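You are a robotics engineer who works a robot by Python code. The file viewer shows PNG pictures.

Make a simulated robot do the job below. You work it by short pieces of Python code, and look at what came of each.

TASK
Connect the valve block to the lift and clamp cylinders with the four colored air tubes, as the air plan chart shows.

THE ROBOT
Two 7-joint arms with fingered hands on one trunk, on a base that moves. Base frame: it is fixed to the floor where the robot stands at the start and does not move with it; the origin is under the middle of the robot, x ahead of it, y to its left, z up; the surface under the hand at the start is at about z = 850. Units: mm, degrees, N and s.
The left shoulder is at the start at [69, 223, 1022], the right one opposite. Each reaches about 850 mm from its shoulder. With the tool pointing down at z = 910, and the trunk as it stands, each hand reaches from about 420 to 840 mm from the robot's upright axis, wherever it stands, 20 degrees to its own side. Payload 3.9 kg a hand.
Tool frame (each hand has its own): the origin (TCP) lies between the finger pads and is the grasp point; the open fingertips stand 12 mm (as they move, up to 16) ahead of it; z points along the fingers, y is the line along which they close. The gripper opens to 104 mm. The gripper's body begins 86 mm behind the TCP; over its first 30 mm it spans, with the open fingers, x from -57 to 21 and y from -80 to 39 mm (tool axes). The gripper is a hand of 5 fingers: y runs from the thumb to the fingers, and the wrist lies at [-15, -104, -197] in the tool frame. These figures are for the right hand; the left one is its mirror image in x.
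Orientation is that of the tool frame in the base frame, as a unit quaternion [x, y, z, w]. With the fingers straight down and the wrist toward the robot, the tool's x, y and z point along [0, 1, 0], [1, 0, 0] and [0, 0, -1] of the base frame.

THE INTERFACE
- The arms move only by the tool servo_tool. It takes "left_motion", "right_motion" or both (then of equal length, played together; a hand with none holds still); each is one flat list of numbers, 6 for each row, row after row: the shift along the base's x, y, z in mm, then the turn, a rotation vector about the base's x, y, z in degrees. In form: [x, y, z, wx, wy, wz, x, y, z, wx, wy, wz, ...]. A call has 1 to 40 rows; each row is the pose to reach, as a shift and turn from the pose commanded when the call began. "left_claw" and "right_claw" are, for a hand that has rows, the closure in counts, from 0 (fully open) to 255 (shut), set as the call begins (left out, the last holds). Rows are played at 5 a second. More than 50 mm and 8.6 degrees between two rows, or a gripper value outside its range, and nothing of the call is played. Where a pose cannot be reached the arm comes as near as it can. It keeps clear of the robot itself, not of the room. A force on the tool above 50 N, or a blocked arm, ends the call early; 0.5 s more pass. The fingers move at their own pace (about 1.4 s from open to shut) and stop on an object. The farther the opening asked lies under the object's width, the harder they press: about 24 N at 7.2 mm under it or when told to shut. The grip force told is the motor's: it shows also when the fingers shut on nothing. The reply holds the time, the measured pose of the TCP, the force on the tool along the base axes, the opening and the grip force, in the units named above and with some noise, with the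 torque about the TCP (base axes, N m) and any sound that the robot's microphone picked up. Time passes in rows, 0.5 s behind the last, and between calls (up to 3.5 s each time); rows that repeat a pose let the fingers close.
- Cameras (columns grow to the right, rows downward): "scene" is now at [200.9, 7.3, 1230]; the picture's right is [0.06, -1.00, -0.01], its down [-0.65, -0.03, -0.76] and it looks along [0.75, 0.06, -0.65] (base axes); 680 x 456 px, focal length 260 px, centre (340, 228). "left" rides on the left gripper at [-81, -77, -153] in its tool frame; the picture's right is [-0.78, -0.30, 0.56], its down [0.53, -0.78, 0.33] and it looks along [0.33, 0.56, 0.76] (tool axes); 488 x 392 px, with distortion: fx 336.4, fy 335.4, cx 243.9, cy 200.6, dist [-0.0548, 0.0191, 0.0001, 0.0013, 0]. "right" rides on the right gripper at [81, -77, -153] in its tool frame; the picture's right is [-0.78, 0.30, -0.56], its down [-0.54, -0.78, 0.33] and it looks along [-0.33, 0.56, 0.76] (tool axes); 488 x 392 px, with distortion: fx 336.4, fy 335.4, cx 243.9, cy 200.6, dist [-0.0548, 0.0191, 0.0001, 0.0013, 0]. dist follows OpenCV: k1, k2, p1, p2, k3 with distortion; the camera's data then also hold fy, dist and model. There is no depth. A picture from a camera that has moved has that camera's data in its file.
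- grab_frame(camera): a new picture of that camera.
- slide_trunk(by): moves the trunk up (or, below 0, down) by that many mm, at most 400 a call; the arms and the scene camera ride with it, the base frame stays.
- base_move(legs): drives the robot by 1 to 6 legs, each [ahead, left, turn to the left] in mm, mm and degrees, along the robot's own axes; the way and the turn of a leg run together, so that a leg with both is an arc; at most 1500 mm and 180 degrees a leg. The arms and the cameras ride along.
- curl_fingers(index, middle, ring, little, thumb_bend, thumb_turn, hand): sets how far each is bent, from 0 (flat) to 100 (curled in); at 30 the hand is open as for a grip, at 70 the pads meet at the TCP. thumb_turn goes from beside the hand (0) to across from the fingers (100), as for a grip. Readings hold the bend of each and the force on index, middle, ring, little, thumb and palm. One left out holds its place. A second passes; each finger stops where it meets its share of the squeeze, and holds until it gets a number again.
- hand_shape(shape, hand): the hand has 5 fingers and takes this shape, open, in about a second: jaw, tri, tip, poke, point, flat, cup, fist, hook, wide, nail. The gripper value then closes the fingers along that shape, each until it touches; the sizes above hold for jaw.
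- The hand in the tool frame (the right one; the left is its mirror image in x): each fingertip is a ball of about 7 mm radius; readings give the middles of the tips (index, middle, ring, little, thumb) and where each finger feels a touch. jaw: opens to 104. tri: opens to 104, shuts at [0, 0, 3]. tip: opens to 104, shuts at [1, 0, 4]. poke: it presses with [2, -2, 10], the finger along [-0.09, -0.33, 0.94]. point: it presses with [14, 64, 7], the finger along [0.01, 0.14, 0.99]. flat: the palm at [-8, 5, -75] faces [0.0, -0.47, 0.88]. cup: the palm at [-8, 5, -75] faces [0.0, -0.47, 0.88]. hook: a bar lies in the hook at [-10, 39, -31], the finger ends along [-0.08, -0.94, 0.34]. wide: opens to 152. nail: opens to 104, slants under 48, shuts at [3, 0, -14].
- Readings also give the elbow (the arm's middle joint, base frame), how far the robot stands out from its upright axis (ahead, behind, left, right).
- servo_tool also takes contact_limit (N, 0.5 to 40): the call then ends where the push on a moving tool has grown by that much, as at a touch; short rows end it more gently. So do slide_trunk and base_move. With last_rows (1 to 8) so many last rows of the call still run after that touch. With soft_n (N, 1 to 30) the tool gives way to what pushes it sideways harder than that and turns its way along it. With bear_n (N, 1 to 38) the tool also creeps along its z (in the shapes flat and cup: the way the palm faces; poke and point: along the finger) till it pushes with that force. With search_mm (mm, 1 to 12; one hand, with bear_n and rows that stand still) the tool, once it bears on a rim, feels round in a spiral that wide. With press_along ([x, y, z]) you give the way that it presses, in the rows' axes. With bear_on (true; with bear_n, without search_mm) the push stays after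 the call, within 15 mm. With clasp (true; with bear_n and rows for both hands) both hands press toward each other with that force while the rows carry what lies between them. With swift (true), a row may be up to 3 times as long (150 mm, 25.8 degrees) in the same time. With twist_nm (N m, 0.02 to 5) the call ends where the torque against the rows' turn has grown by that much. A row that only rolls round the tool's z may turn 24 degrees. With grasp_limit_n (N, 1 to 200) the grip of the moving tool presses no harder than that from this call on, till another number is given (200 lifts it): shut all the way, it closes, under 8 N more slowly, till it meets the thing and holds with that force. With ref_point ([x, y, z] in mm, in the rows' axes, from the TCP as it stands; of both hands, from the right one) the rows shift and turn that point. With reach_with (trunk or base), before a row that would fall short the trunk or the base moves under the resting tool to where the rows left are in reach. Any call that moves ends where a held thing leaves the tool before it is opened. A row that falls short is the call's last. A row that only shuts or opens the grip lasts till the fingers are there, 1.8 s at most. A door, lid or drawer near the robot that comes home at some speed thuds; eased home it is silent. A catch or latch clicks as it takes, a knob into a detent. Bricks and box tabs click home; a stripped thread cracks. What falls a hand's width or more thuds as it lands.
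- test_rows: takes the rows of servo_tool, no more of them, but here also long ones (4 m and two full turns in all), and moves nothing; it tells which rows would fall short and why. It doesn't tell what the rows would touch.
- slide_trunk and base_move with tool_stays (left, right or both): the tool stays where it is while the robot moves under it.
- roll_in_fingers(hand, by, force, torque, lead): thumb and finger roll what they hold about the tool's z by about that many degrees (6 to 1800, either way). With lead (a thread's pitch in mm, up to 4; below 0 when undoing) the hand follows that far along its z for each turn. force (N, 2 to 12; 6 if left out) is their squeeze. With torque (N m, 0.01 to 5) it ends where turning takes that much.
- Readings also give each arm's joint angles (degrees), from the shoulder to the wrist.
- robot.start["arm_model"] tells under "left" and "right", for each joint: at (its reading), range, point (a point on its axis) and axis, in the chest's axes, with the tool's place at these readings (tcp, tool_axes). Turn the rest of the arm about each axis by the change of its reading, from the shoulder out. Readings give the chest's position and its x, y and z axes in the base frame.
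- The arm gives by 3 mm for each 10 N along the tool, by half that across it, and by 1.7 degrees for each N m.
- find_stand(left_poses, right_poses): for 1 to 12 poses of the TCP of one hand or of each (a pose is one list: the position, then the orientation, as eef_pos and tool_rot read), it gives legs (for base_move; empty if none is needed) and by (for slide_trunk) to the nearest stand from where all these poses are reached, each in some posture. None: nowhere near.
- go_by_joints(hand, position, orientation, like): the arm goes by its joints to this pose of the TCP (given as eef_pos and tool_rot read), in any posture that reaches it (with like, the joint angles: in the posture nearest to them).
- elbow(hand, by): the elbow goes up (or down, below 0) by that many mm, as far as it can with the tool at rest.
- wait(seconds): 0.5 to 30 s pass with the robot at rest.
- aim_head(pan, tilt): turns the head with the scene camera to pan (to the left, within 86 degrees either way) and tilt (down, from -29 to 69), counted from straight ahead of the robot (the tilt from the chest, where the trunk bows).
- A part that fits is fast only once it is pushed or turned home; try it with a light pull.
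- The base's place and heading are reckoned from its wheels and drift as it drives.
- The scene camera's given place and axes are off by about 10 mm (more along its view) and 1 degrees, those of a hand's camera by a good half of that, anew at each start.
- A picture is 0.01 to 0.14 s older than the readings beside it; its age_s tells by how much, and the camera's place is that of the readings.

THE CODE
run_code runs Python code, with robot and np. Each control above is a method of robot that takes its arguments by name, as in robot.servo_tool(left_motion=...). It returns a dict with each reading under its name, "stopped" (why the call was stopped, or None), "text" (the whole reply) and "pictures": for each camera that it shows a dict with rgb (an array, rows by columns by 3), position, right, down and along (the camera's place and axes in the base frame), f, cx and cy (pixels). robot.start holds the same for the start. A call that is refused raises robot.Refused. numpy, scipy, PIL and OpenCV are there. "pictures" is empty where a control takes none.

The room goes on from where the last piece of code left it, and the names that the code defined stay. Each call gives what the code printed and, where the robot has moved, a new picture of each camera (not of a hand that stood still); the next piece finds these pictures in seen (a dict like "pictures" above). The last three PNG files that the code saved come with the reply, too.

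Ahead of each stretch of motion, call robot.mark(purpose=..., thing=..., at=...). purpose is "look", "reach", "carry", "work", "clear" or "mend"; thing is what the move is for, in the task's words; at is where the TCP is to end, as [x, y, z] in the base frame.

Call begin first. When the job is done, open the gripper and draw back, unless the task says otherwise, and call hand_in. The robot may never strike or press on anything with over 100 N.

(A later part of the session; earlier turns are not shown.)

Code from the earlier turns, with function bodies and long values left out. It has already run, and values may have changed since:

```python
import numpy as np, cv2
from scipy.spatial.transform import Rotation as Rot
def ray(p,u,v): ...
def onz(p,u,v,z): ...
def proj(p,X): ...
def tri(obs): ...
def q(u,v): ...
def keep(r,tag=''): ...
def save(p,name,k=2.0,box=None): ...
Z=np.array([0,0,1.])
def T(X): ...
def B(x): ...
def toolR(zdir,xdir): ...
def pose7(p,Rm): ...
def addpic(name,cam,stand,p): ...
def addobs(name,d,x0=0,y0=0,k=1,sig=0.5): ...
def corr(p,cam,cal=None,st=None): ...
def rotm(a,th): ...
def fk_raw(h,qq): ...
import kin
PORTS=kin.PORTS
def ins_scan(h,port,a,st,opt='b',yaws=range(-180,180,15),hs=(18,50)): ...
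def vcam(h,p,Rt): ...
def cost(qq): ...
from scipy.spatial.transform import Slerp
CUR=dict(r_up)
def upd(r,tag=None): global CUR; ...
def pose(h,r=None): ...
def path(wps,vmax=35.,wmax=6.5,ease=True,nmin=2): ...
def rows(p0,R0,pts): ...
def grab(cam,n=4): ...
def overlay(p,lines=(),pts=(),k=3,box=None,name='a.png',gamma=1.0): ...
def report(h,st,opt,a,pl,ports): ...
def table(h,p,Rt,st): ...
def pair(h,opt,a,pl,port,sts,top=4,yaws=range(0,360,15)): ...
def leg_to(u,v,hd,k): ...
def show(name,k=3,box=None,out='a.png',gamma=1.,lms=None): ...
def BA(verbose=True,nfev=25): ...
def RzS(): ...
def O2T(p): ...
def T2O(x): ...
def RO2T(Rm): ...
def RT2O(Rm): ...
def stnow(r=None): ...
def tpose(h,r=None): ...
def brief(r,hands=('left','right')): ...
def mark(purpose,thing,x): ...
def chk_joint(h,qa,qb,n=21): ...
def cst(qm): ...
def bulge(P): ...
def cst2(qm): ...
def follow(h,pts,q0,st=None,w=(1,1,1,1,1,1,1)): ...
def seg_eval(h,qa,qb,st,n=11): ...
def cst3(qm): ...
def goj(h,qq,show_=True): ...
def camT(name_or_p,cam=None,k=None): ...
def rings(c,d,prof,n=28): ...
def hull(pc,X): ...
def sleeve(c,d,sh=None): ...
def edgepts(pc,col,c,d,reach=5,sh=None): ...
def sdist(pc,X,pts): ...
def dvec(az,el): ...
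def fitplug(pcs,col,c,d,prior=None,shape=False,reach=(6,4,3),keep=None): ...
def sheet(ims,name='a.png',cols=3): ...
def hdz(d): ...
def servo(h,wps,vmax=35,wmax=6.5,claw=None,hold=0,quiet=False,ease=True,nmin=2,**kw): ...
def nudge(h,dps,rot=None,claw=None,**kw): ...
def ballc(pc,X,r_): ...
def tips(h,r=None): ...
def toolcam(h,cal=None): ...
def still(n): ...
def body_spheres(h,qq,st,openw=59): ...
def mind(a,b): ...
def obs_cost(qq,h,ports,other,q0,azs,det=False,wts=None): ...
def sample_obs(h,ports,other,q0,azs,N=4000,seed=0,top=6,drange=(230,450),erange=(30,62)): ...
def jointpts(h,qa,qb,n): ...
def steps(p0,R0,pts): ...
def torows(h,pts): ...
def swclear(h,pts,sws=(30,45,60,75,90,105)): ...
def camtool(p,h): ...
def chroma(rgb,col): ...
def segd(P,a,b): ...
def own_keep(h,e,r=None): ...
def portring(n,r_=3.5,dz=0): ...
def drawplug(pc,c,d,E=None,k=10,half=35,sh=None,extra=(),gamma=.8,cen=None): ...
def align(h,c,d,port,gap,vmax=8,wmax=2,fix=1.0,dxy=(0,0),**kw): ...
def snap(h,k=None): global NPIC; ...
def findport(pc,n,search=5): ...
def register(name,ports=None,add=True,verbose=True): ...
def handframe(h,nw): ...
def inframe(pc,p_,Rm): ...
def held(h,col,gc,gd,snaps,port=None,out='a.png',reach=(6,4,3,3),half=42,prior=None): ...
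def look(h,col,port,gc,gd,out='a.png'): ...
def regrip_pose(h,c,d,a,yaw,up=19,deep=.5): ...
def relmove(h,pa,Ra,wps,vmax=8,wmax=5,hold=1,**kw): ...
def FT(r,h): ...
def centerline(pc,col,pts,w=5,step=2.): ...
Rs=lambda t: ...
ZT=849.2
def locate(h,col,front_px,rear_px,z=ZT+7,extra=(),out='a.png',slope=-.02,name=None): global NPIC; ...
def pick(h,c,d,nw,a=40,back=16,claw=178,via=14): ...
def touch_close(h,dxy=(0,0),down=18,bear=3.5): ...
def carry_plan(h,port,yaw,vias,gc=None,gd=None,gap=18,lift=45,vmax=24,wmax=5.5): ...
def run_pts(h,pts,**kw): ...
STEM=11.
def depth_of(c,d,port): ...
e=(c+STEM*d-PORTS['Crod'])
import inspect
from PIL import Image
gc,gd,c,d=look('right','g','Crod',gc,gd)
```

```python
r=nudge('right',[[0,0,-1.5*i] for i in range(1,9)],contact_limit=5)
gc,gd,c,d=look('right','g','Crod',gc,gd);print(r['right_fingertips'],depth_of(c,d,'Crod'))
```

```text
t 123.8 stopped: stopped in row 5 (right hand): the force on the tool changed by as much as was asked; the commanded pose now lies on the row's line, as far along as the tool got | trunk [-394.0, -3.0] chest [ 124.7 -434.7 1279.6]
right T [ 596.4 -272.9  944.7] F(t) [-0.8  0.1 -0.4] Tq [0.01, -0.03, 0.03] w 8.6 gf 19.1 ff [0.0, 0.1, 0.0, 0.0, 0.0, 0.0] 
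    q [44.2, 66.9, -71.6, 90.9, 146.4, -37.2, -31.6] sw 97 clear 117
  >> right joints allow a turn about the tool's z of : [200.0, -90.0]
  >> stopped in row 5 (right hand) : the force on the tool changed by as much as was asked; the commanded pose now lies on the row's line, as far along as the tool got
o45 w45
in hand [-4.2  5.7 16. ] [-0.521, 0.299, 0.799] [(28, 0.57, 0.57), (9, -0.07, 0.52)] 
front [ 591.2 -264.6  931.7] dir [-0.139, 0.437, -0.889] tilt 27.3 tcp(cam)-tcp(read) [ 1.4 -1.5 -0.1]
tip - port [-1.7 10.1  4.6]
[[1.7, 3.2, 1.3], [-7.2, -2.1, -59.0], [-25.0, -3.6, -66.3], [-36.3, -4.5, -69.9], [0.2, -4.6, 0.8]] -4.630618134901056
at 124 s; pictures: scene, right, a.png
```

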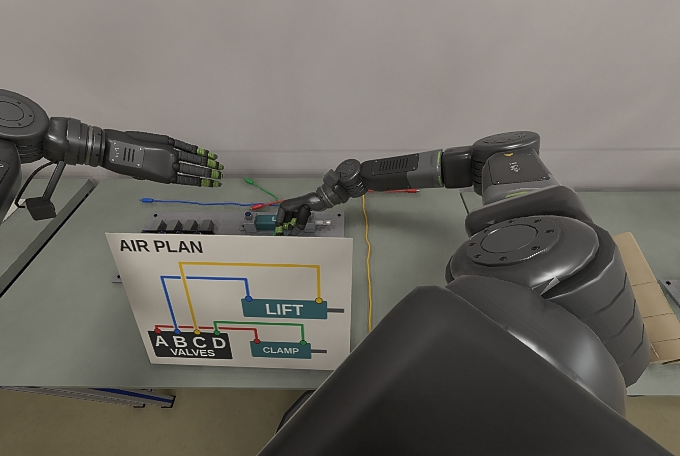

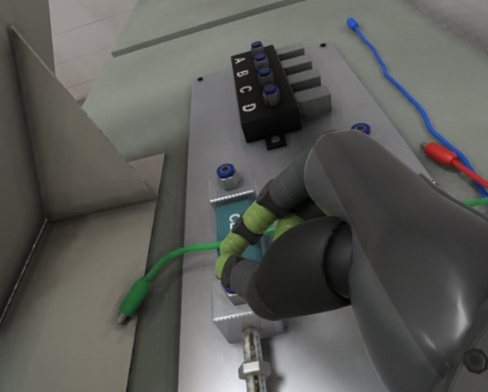

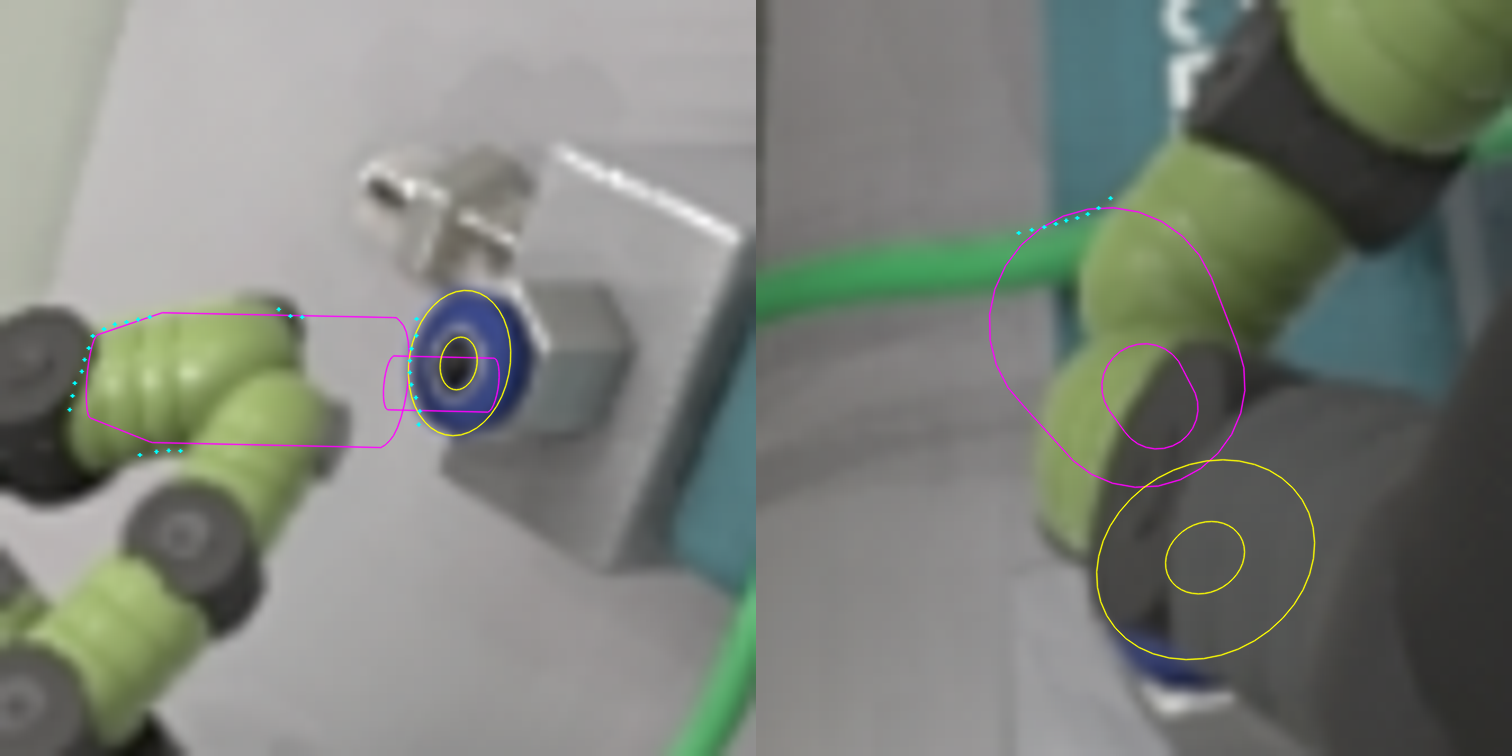

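```python
for n,fn in (('o45','a.png'),('w45','b.png')):
    Image.fromarray(camT(n)['rgb'].astype(np.uint8)).resize((1464,1176),Image.LANCZOS).save(fn)
```

```text
at 124 s; pictures: a.png, b.png
```

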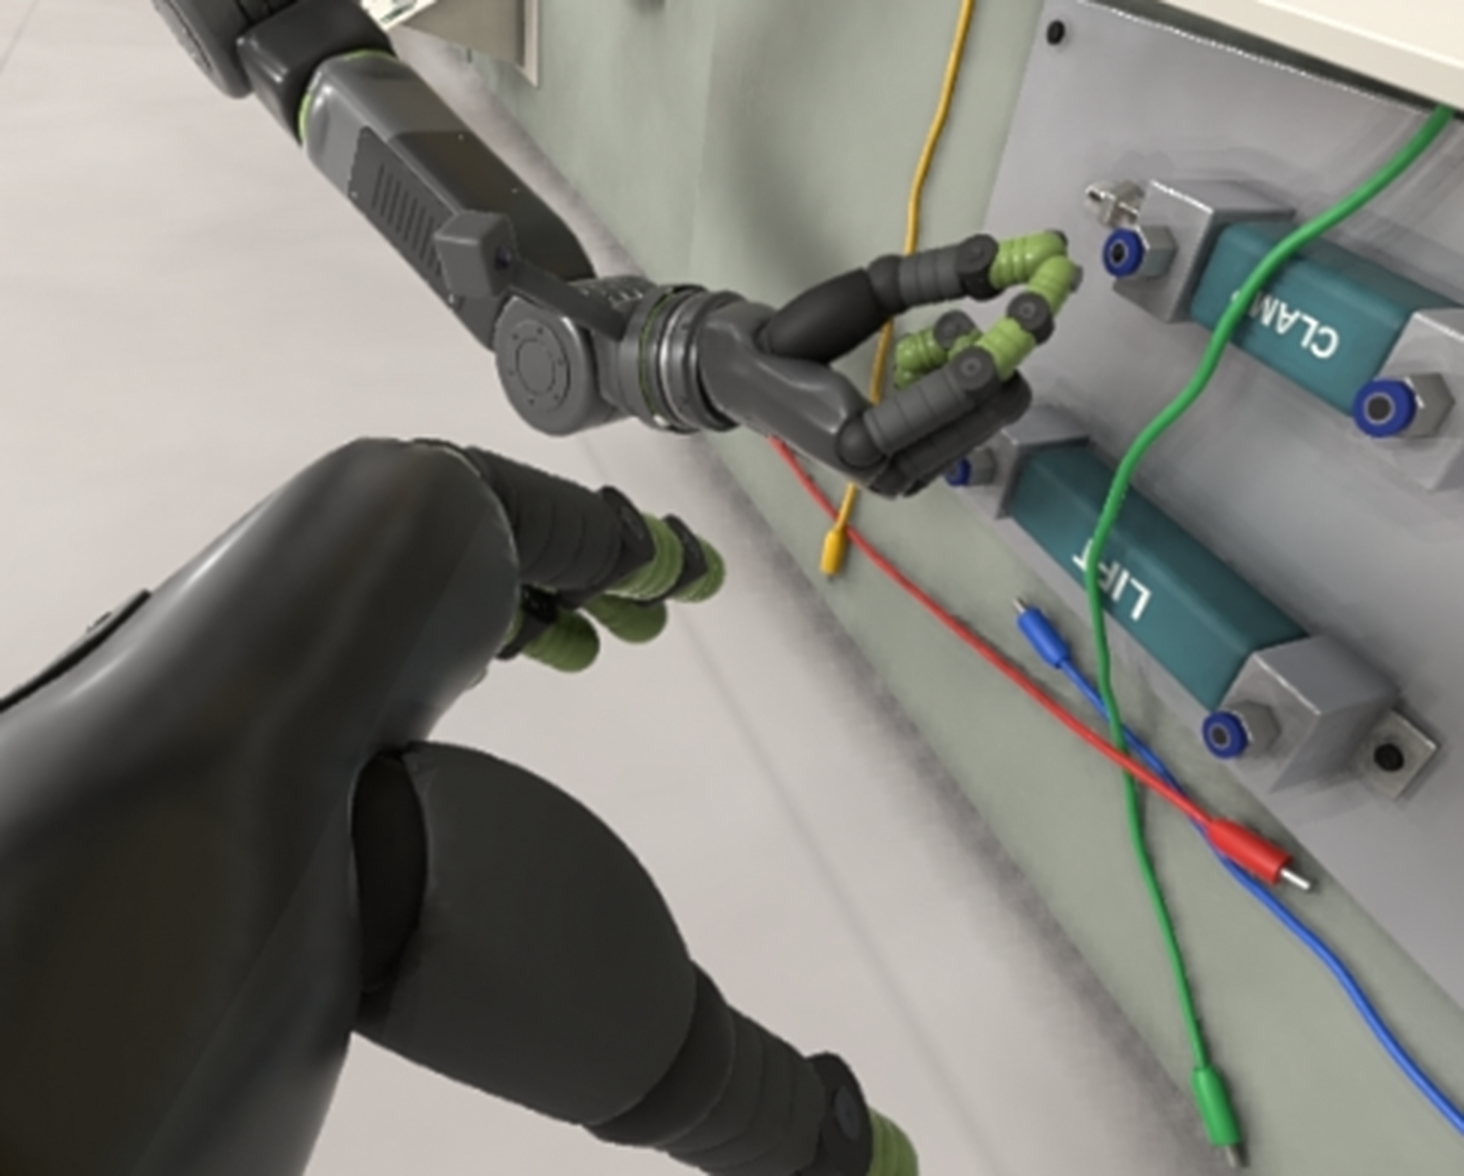

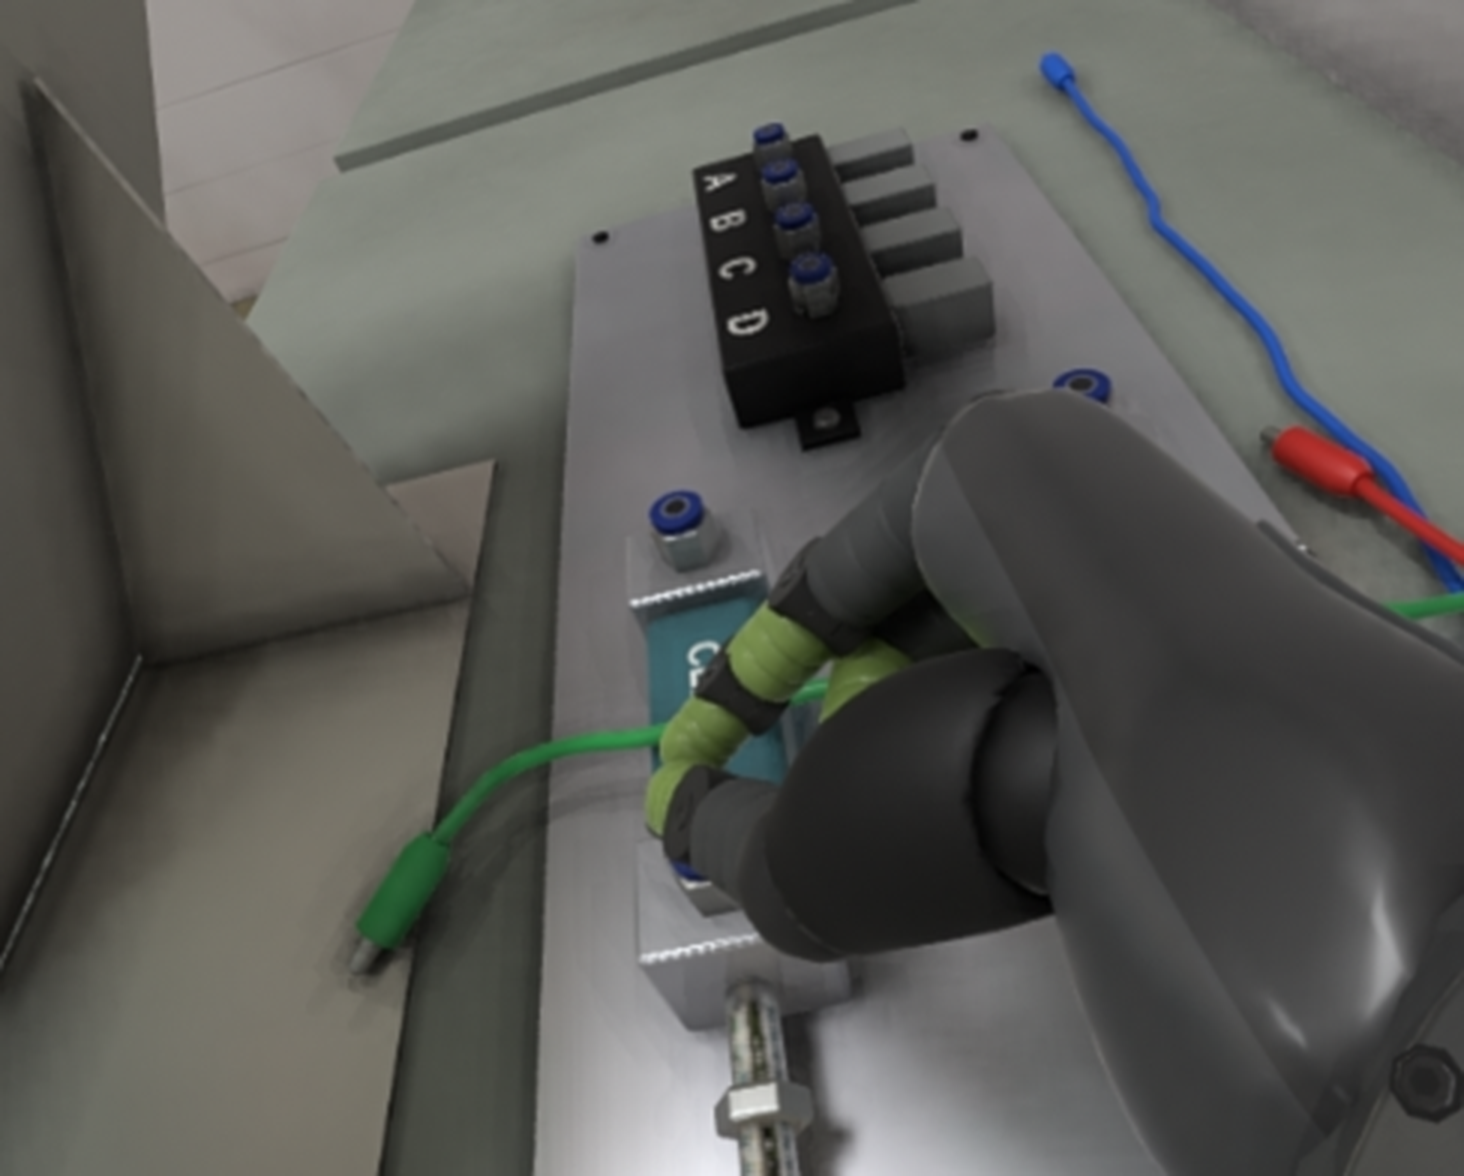

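```python
print(open(kin.__file__).read())
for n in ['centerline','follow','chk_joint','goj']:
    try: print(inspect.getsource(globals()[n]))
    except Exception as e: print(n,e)
pw=camT('w45');po=camT('o45')
a_=onz(pw,358/3,965/3,ZT+3+3);print('tip',a_)
ax=lambda x:x/np.linalg.norm(x)
b_=onz(pw,440/3,838/3,875);d0=ax(a_-b_)
c,d,sh,E,info=fitplug([pw],'g',a_-11*d0,d0,prior=lambda c,d:[((c+11*d)[2]-(ZT+6))/.5],reach=(7,5,3,3))
print(c,d.round(3).tolist(),info,'az',np.degrees(np.arctan2(d[1],d[0])),'el',np.degrees(np.arcsin(d[2])))
sheet([drawplug(pw,c,d,E[0],k=9,half=40)],'a.png')
```

```text
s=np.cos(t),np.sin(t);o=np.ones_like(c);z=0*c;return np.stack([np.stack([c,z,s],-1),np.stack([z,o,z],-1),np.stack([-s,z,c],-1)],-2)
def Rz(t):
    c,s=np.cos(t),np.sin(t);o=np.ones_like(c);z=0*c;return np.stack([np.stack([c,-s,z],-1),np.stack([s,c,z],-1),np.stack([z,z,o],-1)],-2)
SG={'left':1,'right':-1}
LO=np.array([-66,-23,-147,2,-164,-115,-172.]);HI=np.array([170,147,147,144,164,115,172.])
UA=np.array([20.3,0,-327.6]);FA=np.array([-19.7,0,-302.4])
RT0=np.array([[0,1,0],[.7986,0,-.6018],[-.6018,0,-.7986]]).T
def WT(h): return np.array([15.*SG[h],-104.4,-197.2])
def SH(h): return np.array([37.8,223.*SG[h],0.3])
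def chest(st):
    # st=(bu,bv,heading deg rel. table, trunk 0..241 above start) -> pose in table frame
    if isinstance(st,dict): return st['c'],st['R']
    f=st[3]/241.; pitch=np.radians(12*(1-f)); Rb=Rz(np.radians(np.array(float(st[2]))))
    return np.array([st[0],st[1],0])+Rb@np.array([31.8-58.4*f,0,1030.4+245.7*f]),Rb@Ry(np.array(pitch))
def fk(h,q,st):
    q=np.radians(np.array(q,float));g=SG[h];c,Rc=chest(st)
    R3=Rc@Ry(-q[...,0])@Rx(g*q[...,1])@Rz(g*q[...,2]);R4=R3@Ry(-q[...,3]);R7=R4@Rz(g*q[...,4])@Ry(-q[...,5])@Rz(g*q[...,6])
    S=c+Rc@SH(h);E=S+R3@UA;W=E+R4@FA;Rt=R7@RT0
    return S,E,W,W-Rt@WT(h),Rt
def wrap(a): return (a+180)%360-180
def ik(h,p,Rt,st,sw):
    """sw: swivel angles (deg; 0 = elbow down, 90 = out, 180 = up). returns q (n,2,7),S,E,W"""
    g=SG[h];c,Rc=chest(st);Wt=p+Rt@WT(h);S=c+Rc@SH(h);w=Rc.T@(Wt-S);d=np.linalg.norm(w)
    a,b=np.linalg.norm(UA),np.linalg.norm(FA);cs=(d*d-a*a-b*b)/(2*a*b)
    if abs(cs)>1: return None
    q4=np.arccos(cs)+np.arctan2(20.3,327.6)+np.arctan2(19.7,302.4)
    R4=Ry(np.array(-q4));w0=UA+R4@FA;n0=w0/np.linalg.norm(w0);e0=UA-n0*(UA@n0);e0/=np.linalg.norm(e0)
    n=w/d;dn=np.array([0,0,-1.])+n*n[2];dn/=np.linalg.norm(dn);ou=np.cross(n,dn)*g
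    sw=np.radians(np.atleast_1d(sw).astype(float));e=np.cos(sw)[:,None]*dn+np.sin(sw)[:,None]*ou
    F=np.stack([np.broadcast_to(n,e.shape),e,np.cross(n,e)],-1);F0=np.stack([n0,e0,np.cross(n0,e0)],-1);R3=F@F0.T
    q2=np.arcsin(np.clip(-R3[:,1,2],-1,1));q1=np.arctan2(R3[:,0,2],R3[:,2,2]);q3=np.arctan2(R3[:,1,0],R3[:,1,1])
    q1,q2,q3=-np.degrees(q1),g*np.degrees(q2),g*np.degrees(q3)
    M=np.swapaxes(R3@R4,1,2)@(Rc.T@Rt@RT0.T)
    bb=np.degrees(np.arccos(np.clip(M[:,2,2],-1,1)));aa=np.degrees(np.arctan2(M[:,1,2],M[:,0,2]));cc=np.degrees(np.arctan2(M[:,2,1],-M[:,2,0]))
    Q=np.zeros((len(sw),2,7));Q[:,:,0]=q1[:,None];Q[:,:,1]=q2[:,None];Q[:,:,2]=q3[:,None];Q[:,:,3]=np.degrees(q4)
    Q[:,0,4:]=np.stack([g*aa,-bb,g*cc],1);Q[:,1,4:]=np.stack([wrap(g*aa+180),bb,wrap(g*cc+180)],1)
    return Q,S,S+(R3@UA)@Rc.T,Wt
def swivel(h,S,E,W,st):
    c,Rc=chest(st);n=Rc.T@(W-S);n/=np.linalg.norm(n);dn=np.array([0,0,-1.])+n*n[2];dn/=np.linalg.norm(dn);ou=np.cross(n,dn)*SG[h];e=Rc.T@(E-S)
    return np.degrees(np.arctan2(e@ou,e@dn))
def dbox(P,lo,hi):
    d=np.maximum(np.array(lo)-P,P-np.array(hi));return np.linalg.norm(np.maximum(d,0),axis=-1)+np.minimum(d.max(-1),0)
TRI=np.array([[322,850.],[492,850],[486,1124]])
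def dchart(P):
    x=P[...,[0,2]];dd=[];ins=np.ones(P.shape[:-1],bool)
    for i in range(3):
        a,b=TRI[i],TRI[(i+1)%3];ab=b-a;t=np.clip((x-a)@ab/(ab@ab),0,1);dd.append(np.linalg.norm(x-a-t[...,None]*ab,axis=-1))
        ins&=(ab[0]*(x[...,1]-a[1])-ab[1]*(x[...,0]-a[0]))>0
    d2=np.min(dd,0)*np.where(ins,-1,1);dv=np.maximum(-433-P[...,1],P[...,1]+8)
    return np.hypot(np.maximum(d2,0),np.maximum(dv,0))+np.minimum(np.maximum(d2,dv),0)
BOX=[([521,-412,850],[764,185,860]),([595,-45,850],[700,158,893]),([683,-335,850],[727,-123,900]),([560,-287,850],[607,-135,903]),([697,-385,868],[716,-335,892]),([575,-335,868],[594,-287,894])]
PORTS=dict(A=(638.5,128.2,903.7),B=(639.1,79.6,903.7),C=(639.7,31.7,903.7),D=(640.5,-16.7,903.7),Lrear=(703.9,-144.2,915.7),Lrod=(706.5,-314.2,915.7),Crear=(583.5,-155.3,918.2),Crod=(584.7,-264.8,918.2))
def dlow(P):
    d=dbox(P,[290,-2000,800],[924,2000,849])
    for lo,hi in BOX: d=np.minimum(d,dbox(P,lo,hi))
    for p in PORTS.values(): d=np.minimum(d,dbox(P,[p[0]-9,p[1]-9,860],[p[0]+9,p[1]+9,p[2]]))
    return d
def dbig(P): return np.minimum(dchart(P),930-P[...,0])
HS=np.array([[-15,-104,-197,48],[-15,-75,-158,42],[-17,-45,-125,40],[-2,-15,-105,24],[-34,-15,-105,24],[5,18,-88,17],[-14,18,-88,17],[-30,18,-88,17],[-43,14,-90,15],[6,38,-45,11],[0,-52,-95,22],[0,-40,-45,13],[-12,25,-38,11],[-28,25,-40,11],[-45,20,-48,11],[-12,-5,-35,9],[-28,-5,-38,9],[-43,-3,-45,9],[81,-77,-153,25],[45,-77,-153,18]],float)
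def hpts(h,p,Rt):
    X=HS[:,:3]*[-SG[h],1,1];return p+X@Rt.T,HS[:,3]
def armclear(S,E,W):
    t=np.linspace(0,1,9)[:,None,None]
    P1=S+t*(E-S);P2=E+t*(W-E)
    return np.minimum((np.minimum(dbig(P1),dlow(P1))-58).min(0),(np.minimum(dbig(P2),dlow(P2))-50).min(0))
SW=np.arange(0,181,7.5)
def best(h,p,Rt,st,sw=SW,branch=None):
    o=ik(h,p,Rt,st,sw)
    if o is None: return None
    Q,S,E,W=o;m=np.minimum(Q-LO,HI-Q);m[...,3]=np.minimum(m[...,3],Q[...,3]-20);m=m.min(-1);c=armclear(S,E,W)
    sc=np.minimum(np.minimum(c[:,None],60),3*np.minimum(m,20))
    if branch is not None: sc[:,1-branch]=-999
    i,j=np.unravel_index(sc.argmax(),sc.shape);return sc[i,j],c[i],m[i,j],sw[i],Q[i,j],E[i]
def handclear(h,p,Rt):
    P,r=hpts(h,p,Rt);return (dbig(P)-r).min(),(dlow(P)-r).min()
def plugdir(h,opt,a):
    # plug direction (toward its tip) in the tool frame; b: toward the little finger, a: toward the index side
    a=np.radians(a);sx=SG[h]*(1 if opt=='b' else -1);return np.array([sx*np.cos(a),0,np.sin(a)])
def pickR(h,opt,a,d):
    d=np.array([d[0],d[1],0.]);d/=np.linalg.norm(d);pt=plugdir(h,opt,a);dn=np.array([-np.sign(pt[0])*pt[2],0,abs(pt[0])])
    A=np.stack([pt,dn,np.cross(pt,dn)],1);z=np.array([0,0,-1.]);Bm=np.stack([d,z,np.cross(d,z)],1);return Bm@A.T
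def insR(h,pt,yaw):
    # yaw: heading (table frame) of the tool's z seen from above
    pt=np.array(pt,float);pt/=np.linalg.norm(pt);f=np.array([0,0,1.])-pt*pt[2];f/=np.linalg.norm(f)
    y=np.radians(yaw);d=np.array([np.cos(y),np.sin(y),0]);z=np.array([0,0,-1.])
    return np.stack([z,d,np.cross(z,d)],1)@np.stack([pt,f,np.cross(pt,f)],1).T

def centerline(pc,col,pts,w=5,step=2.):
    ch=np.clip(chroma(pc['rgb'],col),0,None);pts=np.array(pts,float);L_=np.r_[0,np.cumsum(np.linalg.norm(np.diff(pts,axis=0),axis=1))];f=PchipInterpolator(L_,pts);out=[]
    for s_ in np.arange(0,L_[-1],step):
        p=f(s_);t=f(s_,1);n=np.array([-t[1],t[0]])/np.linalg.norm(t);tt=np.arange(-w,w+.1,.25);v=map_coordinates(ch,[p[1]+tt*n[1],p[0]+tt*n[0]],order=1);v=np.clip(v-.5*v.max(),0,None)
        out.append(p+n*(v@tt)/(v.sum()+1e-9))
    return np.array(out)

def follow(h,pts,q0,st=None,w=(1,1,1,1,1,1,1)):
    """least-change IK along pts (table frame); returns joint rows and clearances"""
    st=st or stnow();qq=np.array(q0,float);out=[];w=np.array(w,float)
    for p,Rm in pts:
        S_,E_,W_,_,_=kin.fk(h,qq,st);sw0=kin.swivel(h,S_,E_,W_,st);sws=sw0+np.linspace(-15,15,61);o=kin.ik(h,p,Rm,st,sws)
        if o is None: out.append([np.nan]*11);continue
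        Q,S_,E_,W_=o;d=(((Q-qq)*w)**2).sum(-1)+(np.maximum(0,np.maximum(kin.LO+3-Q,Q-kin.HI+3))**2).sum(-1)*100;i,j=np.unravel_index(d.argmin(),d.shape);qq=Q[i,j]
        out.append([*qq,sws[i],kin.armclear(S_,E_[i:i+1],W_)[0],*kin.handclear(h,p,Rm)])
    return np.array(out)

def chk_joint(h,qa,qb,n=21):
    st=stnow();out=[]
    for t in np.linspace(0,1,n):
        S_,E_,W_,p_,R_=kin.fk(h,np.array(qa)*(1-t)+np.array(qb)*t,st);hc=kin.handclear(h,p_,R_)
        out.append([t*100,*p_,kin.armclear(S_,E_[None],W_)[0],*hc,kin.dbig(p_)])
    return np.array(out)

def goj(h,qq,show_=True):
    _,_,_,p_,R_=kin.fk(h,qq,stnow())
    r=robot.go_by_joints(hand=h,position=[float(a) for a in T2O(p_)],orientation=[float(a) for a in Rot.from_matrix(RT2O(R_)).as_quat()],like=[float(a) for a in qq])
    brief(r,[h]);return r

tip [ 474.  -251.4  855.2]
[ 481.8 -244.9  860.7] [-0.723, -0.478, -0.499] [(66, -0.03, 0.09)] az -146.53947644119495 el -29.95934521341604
at 124 s; pictures: a.png
```

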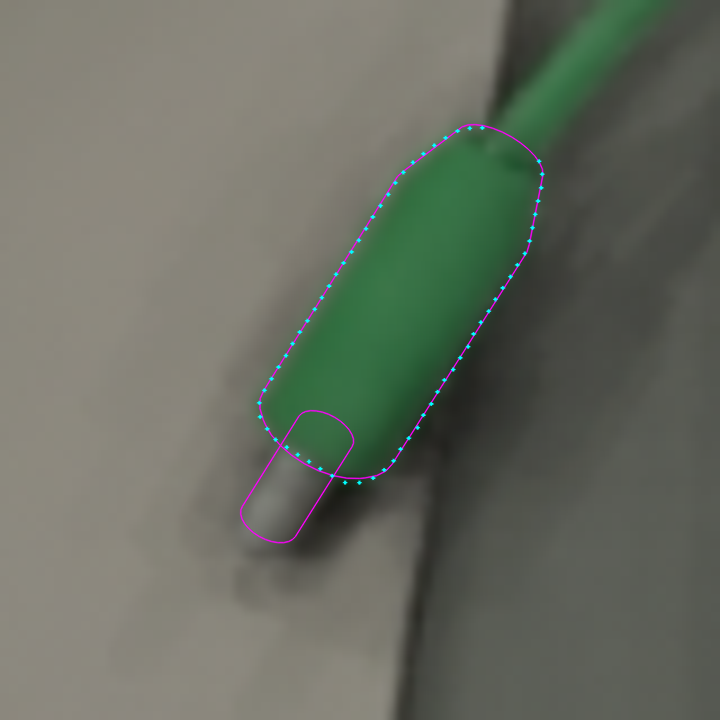

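```python
cG,dG=c.copy(),d.copy()
def gripR(h,opt,a,d,roll):
    """tool orientation for a plug with direction d (any slope); roll about d, 0 = closing line horizontal, hand above"""
    d=np.array(d,float);d/=np.linalg.norm(d);pt=kin.plugdir(h,opt,a);dn=np.array([-np.sign(pt[0])*pt[2],0,abs(pt[0])])
    z=-Z+d*d[2];z/=np.linalg.norm(z);z=Rot.from_rotvec(d*np.radians(roll)).apply(z)
    return np.stack([d,z,np.cross(d,z)],1)@np.stack([pt,dn,np.cross(pt,dn)],1).T
st=stnow();print(kin.BOX,kin.PORTS,kin.TRI)
res=[]
for h in ('right','left'):
  for opt in 'ab':
    for a in (20,30,40,50,60,70):
        for roll in range(-90,91,15):
            Rg=gripR(h,opt,a,dG,roll);p=cG-17*dG-Rg@np.array([0,-1,4.])
            hc=kin.handclear(h,p,Rg);b_=kin.best(h,p,Rg,st)
            if b_ is None: continue
            res.append((min(hc[0],hc[1]*3,b_[0]),h,opt,a,roll,np.round(hc),round(b_[1]),round(b_[2]),b_[3],np.round(b_[4])))
res.sort(key=lambda x:-x[0])
for x in res[:30]: print('%.0f'%x[0],*x[1:])
```

```text
[([527, -416, 848], [771, 182, 859]), ([601, -49, 850], [706, 154, 893]), ([690, -339, 850], [734, -127, 900]), ([567, -291, 850], [614, -139, 903]), ([704, -389, 868], [723, -339, 892]), ([582, -339, 868], [601, -291, 894])] {'A': (643.3552745223819, 122.67468176485771, 906.9569446677305), 'B': (644.2110604311082, 74.87097878250647, 907.0457220556473), 'C': (644.9663547680045, 27.050007475953947, 907.1140632207561), 'D': (645.6186858814432, -21.337809289681584, 907.1477153994489), 'Lrear': (709.4253325204445, -148.33879343128305, 917.1324125521567), 'Lrod': (711.9224164766829, -318.01727852510265, 917.1377252379522), 'Crear': (589.5889954987955, -160.20324277276654, 917.2763339850776), 'Crod': (591.3529456295698, -269.9059873707978, 917.2906333618345)} [[ 331.  850.]
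 [ 497.  850.]
 [ 494. 1120.]]
-8 right b 70 -45 [-8. -3.] 20 12 75.0 [  59.   27.  -78.   80.   75. -103.  109.]
-10 right b 60 -45 [-10.  -1.] 10 8 60.0 [  46.   29.  -60.   90.   61. -107.  114.]
-11 right b 70 -30 [-11.  -0.] 4 8 82.5 [  65.   22.  -88.   74.   81. -107.  121.]
-12 right b 70 0 [-12.  10.] -10 -1 97.5 [  70.    7. -105.   52.   95. -116.  138.]
-13 right b 70 -15 [-13.   4.] -6 0 82.5 [  65.   15.  -90.   65.   81. -115.  130.]
-13 right a 70 0 [-13.  -4.] 64 21 105.0 [  69.   35. -106.   67.  143.  -65.  -58.]
-13 right b 50 -45 [-13.   1.] -3 8 52.5 [  37.   30.  -51.   99.   52. -107.  118.]
-13 right a 70 -15 [-13.  -1.] 39 27 90.0 [ 58.  32. -87.  58. 137. -80. -70.]
-15 right b 60 -30 [-15.   3.] -10 -1 60.0 [  49.   24.  -64.   85.   59. -116.  126.]
-16 right b 50 -60 [-6. -5.] 26 29 67.5 [ 43.  41. -61.  99.  66. -86. 110.]
-17 right b 40 -60 [-8. -6.] 13 36 67.5 [ 37.  45. -58. 106.  61. -79. 117.]
-17 right a 60 15 [-17.  10.] 67 49 82.5 [ 57.  39. -80.  83. 102. -66. -25.]
-18 right b 30 -60 [-12.  -6.] -4 32 60.0 [ 23.  44. -46. 112.  51. -77. 121.]
-18 right a 60 -15 [-18.   4.] 57 36 67.5 [ 43.  35. -58.  71. 113. -79. -63.]
-19 right a 60 0 [-19.  13.] 67 44 75.0 [ 49.  39. -68.  78. 108. -71. -44.]
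-20 right a 50 -30 [-20.  -6.] 34 25 45.0 [ 28.  28. -31.  72. 101. -90. -78.]
-20 right b 40 -45 [-18.   5.] -20 14 52.5 [  32.   34.  -49.  106.   47. -101.  126.]
-22 right b 60 -60 [-4. -7.] 35 22 67.5 [ 47.  36. -65.  92.  70. -93. 102.]
-22 right a 30 -45 [-22.  -7.] 18 23 30.0 [ 14.  22. -10.  77.  98. -92. -99.]
-23 right a 70 15 [-10.  -8.] 62 46 90.0 [ 62.  37. -89.  73. 118. -67. -31.]
-24 right a 50 -15 [-24.  14.] 62 44 67.5 [ 39.  40. -55.  82. 107. -71. -62.]
-25 right b 20 -60 [-22.  -4.] -25 28 60.0 [ 16.  45. -43. 116.  43. -70. 130.]
-25 right a 40 -30 [-25.   2.] 49 37 52.5 [ 24.  35. -34.  82. 104. -78. -81.]
-25 right a 70 -30 [-12.  -8.] 12 21 82.5 [ 54.  26. -78.  45. 137. -94. -85.]
-25 right a 50 0 [-25.  21.] 62 51 75.0 [ 47.  43. -67.  89.  99. -64. -42.]
-26 right b 60 -15 [-24.   8.] -26 -5 67.5 [  56.   19.  -75.   77.   66. -120.  138.]
-28 right a 50 30 [-28.  17.] 21 30 60.0 [ 43.  32. -58.  92.  68. -85.  -6.]
-28 right a 20 -45 [-28.   3.] 38 40 45.0 [  10.   31.  -19.   84.  110.  -75. -107.]
-28 right b 70 -60 [-3. -9.] 39 20 75.0 [ 57.  32. -76.  83.  77. -95.  96.]
-29 right b 50 -30 [-27.   6.] -29 -6 45.0 [  37.   22.  -49.   94.   42. -121.  126.]
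at 124 s; pictures: none, as the robot has not moved
```

```python
pw=camT('w45')
for nm,px in dict(gus_rear=(470,597),gus_front=(137,665),foot_corner=(495,462),panel_low=(5,968),foot_edge=(400,1176)).items(): print(nm,onz(pw,px[0]/3-.33,px[1]/3-.33,ZT+3))
o,dd=ray(pw,35/3,78/3);vg=onz(pw,470/3,597/3,ZT+3)[1];print('gusset top',o+dd*(vg-o[1])/dd[1])
po=camT('o45')
for px in [(1160,5),(1300,60),(1460,118)]:
    print('top edge',onz(po,px[0]/3,px[1]/3,1116),onz(po,px[0]/3,px[1]/3,1110))
print(po['position'],pw['position'])
```

```text
gus_rear [ 490.3 -103.3  852.2]
gus_front [340.1 -96.3 852.2]
foot_corner [492.4 -18.1 852.2]
panel_low [ 340.6 -228.3  852.2]
foot_edge [ 494.2 -308.4  852.2]
gusset top [ 462.9 -104.  1057.2]
top edge [ 491.2  -84.6 1116. ] [ 492.1  -90.8 1110. ]
top edge [ 491.7  -69.4 1116. ] [ 492.5  -74.2 1110. ]
top edge [ 491.8  -56.1 1116. ] [ 492.6  -59.8 1110. ]
[ 481.6  -12.6 1185.9] [ 634.1 -385.4 1099.4]
at 124 s; pictures: none, as the robot has not moved
```

```python
def _seg(x,a,b):
    a=np.array(a,float);b=np.array(b,float);ab=b-a;t=np.clip((x-a)@ab/(ab@ab),0,1);return np.linalg.norm(x-a-t[...,None]*ab,axis=-1)
GUS=np.array([[340,850.],[491,850],[464,1062]])
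def dchart2(P):
    x=P[...,[0,2]];dp=np.hypot(_seg(x,(338,850),(490,1117)),np.maximum(0,np.maximum(-436-P[...,1],P[...,1]+13)))-3
    dd=[];ins=np.ones(P.shape[:-1],bool)
    for i in range(3):
        a,b=GUS[i],GUS[(i+1)%3];ab=b-a;dd.append(_seg(x,a,b));ins&=(ab[0]*(x[...,1]-a[1])-ab[1]*(x[...,0]-a[0]))>0
    d2=np.where(ins,0,np.min(dd,0));dg=np.hypot(d2,np.minimum(abs(P[...,1]+102),abs(P[...,1]+346)))-4
    return np.minimum(dp,dg)
dchart_old=kin.dchart;kin.dchart=dchart2
res=[]
for h in ('right','left'):
  for opt in 'ab':
    for a in (20,30,40,50,60,70):
        for roll in range(-90,91,15):
            Rg=gripR(h,opt,a,dG,roll);p=cG-17*dG-Rg@np.array([0,-1,4.])
            hc=kin.handclear(h,p,Rg);b_=kin.best(h,p,Rg,st)
            if b_ is None: continue
            res.append((min(hc[0],hc[1]*3,b_[0]),h,opt,a,roll,np.round(hc),round(b_[1]),round(b_[2]),b_[3],np.round(b_[4])))
res.sort(key=lambda x:-x[0])
for x in res[:20]: print('%.0f'%x[0],*x[1:])
for a in (40,50,60):
    print(a,[(round(x[0]),x[1],float(x[2]),np.round(x[3]).astype(int).tolist()) for x in ins_scan('right','Crod',a,st,opt='a')[:6]])
```

```text
42 right a 50 -15 [51. 14.] 63 29 45.0 [ 27.  30. -31.  82.  90. -86. -60.]
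42 right a 20 -30 [42. 21.] 64 43 37.5 [  5.  28. -13.  97.  89. -72. -88.]
40 right a 60 0 [53. 13.] 60 40 67.5 [ 44.  37. -59.  78. 102. -75. -43.]
38 right a 30 -30 [48. 13.] 66 35 37.5 [ 12.  28. -16.  90.  91. -80. -83.]
32 right a 50 0 [32. 21.] 62 46 67.5 [ 41.  40. -58.  89.  94. -69. -41.]
28 right a 40 -15 [28. 21.] 64 42 52.5 [ 24.  36. -35.  92.  90. -73. -61.]
22 right a 60 15 [22. 10.] 61 44 75.0 [ 51.  38. -71.  83.  96. -71. -24.]
13 right a 20 -15 [13. 34.] 49 37 105.0 [  68.   56. -108.  107.  113.  -15.  -70.]
13 right a 30 -15 [13. 27.] 61 44 75.0 [ 35.  50. -59. 100.  98. -48. -63.]
11 right a 60 -15 [78.  4.] 57 40 75.0 [ 47.  37. -67.  71. 119. -75. -65.]
10 right b 70 -15 [23.  4.] 10 4 90.0 [  69.   15.  -97.   65.   88. -111.  131.]
9 right a 20 -45 [46.  3.] 38 19 15.0 [   8.   12.    6.   84.   88.  -96. -104.]
6 right a 40 -30 [61.  2.] 49 22 30.0 [ 18.  22. -13.  82.  88. -93. -79.]
4 right b 50 -45 [7. 1.] 4 4 45.0 [  32.   26.  -43.   99.   46. -111.  114.]
2 right b 60 -30 [5. 3.] 2 3 67.5 [  54.   25.  -72.   85.   66. -112.  128.]
1 right a 40 0 [ 1. 27.] 60 46 97.5 [  68.   48. -100.   98.  105.  -40.  -41.]
-1 right a 50 15 [-1. 20.] 57 52 90.0 [ 65.  42. -91.  92.  96. -56. -21.]
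-1 right b 70 -30 [25. -0.] 20 13 90.0 [  70.   22.  -96.   74.   87. -102.  122.]
-1 right a 60 30 [-1.  5.] 61 51 90.0 [ 66.  37. -92.  85.  97. -64.  -6.]
-2 right a 70 -15 [77. -1.] 39 20 97.5 [ 62.  32. -96.  58. 144. -77. -73.]
40 [(60, 75, 22.5, [8, 23, 11, 107, 80, -94, -124]), (60, 90, 37.5, [15, 35, -2, 97, 95, -94, -134]), (60, 105, 60.0, [30, 48, -30, 86, 113, -91, -148]), (60, 120, 82.5, [57, 52, -68, 75, -50, 92, 14]), (60, 135, 112.5, [84, 43, -114, 64, -30, 94, -9]), (50, 60, 52.5, [-1, 45, -5, 116, 84, -57, -107])]
50 [(60, 75, 30.0, [13, 29, 3, 106, 81, -94, -113]), (60, 90, 45.0, [21, 40, -12, 96, 95, -93, -124]), (60, 105, 60.0, [36, 48, -34, 87, 108, -94, -138]), (60, 120, 82.5, [61, 51, -71, 77, -55, 92, 24]), (60, 135, 105.0, [82, 44, -106, 69, -41, 94, 4]), (59, 60, 45.0, [6, 40, -4, 114, 79, -72, -97])]
60 [(60, 60, 45.0, [14, 41, -10, 111, 80, -80, -89]), (60, 75, 37.5, [19, 35, -7, 103, 83, -95, -103]), (60, 90, 52.5, [30, 44, -25, 94, 97, -93, -116]), (60, 105, 67.5, [47, 49, -48, 86, 109, -93, -131]), (60, 120, 82.5, [65, 49, -74, 79, 119, -94, -147]), (60, 135, 105.0, [85, 42, -107, 72, -47, 93, 14])]
at 124 s; pictures: none, as the robot has not moved
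```

```python
h='right';st=stnow()
for a,roll in [(45,-15),(50,-15),(50,-10),(50,-5),(55,-10),(55,-5)]:
    Rg=gripR(h,'a',a,dG,roll);p=cG-17*dG-Rg@np.array([.7,-1,3.7]);pre=p-45*Rg[:,2]
    p0,R0=tpose(h);sl=Slerp([0,1],Rot.from_matrix([R0,Rg]))
    pts=path([(p0,R0),((p0+pre)/2+[5,0,30],sl(.55).as_matrix()),(pre,Rg),(p,Rg)],20,6);f=follow(h,pts,CUR[h+'_joint angles'])
    print(a,roll,'rot',round(np.degrees(Rot.from_matrix(Rg@R0.T).magnitude())),'n',len(pts),'min',f[:,8:].min(0),'end',f[-1],'z',Rg[:,2].round(2).tolist(),'y',Rg[:,1].round(2).tolist())
    Ri=kin.insR(h,kin.plugdir(h,'a',a),90);print('   to insertion',[(y,round(np.degrees(Rot.from_matrix(kin.insR(h,kin.plugdir(h,'a',a),y)@Rg.T).magnitude()))) for y in (75,90,105,120,135)])
```

```text
45 -15 rot 69 n 16 min [72.8 39.3 17. ] end [ 50.7  46.8 -77.   86.7 119.  -55.1 -67.4  84.7  72.8  39.3  17.4] z [-0.33, 0.0, -0.94] y [-0.64, 0.73, 0.22]
   to insertion [(75, 65), (90, 72), (105, 81), (120, 91), (135, 102)]
50 -15 rot 67 n 16 min [69.3 51.7 13.4] end [ 50.7  44.1 -75.8  81.7 120.9 -61.  -67.1  83.2  69.3  51.7  13.4] z [-0.39, -0.06, -0.92] y [-0.64, 0.73, 0.22]
   to insertion [(75, 65), (90, 72), (105, 81), (120, 91), (135, 102)]
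50 -10 rot 66 n 16 min [74.7 43.3 17.5] end [ 53.5  44.7 -79.3  84.3 117.8 -58.  -60.1  85.2  74.7  43.3  17.5] z [-0.35, -0.1, -0.93] y [-0.62, 0.77, 0.15]
   to insertion [(75, 67), (90, 75), (105, 84), (120, 94), (135, 106)]
50 -5 rot 64 n 15 min [76.6 36.5 19.1] end [ 55.7  44.8 -81.7  86.6 113.5 -56.2 -52.3  86.2  76.6  36.5  20.2] z [-0.32, -0.14, -0.94] y [-0.59, 0.81, 0.08]
   to insertion [(75, 69), (90, 78), (105, 87), (120, 98), (135, 110)]
55 -10 rot 64 n 15 min [71.4 57.5 13.7] end [ 54.3  42.2 -79.9  79.  121.5 -62.9 -60.9  85.2  71.4  57.5  14.2] z [-0.41, -0.15, -0.9] y [-0.62, 0.77, 0.15]
   to insertion [(75, 67), (90, 75), (105, 84), (120, 94), (135, 106)]
55 -5 rot 63 n 15 min [76.3 49.6 15.2] end [ 56.1  42.5 -81.9  81.4 117.9 -60.7 -53.7  86.2  76.3  51.5  17.6] z [-0.38, -0.19, -0.9] y [-0.59, 0.81, 0.08]
   to insertion [(75, 69), (90, 78), (105, 87), (120, 98), (135, 110)]
at 124 s; pictures: none, as the robot has not moved
```

```python
a,roll=50,-8
Rg=gripR(h,'a',a,dG,roll);p=cG-17*dG-Rg@np.array([.7,-1,3.7]);pre=p-45*Rg[:,2]
p0,R0=tpose(h);sl=Slerp([0,1],Rot.from_matrix([R0,Rg]))
pts=path([(p0,R0),((p0+pre)/2+[5,0,30],sl(.55).as_matrix()),(pre,Rg)],20,6)
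mark('mend','green tube plug that slipped out of the fingers',p)
r=run_pts(h,pts,right_claw=172)
no,nw=snap(h);register(no,add=False);register(nw,add=False)
Image.fromarray(camT(nw)['rgb'].astype(np.uint8)).resize((1464,1176),Image.LANCZOS).save('b.png')
c,d,sh,E,info=fitplug([camT('w45'),camT(nw)],'g',cG,dG,reach=(7,5,3,3))
print(c,d.round(3).tolist(),info)
sheet([drawplug(pc,c,d,e,k=9,half=40) for pc,e in zip([camT('w45'),camT(nw)],E)],'a.png')
```

```text
t 127.3 stopped: None | trunk [-394.0, -3.0] chest [ 124.2 -434.5 1280.3]
right T [ 510.2 -231.3  916.5] F(t) [ 0.4  0.6 -0.8] Tq [-0.01, -0.02, -0.02] w 29.6 gf 0.1 ff [0.0, 0.1, 0.0, 0.0, 0.0, 0.0] 
    q [58.1, 46.7, -78.2, 87.8, 116.8, -61.3, -53.1] sw 84 clear 87
  >> right joints allow a turn about the tool's z of : [200.0, -80.0]
[0.0, 22.4, 3.6] [0.2, -24.9, 2.8]
o46 {'Lrear': [-0.4, 1.1], 'Crear': [-0.8, 1.8]} -> [-0.1, 0.1, 0.1, -0.3]
w46 no ports
[ 477.4 -243.4  855.4] [-0.654, -0.694, -0.301] [(65, 0.16, 0.21), (66, 0.22, 0.23)]
at 127 s; pictures: scene, right, b.png, a.png
```

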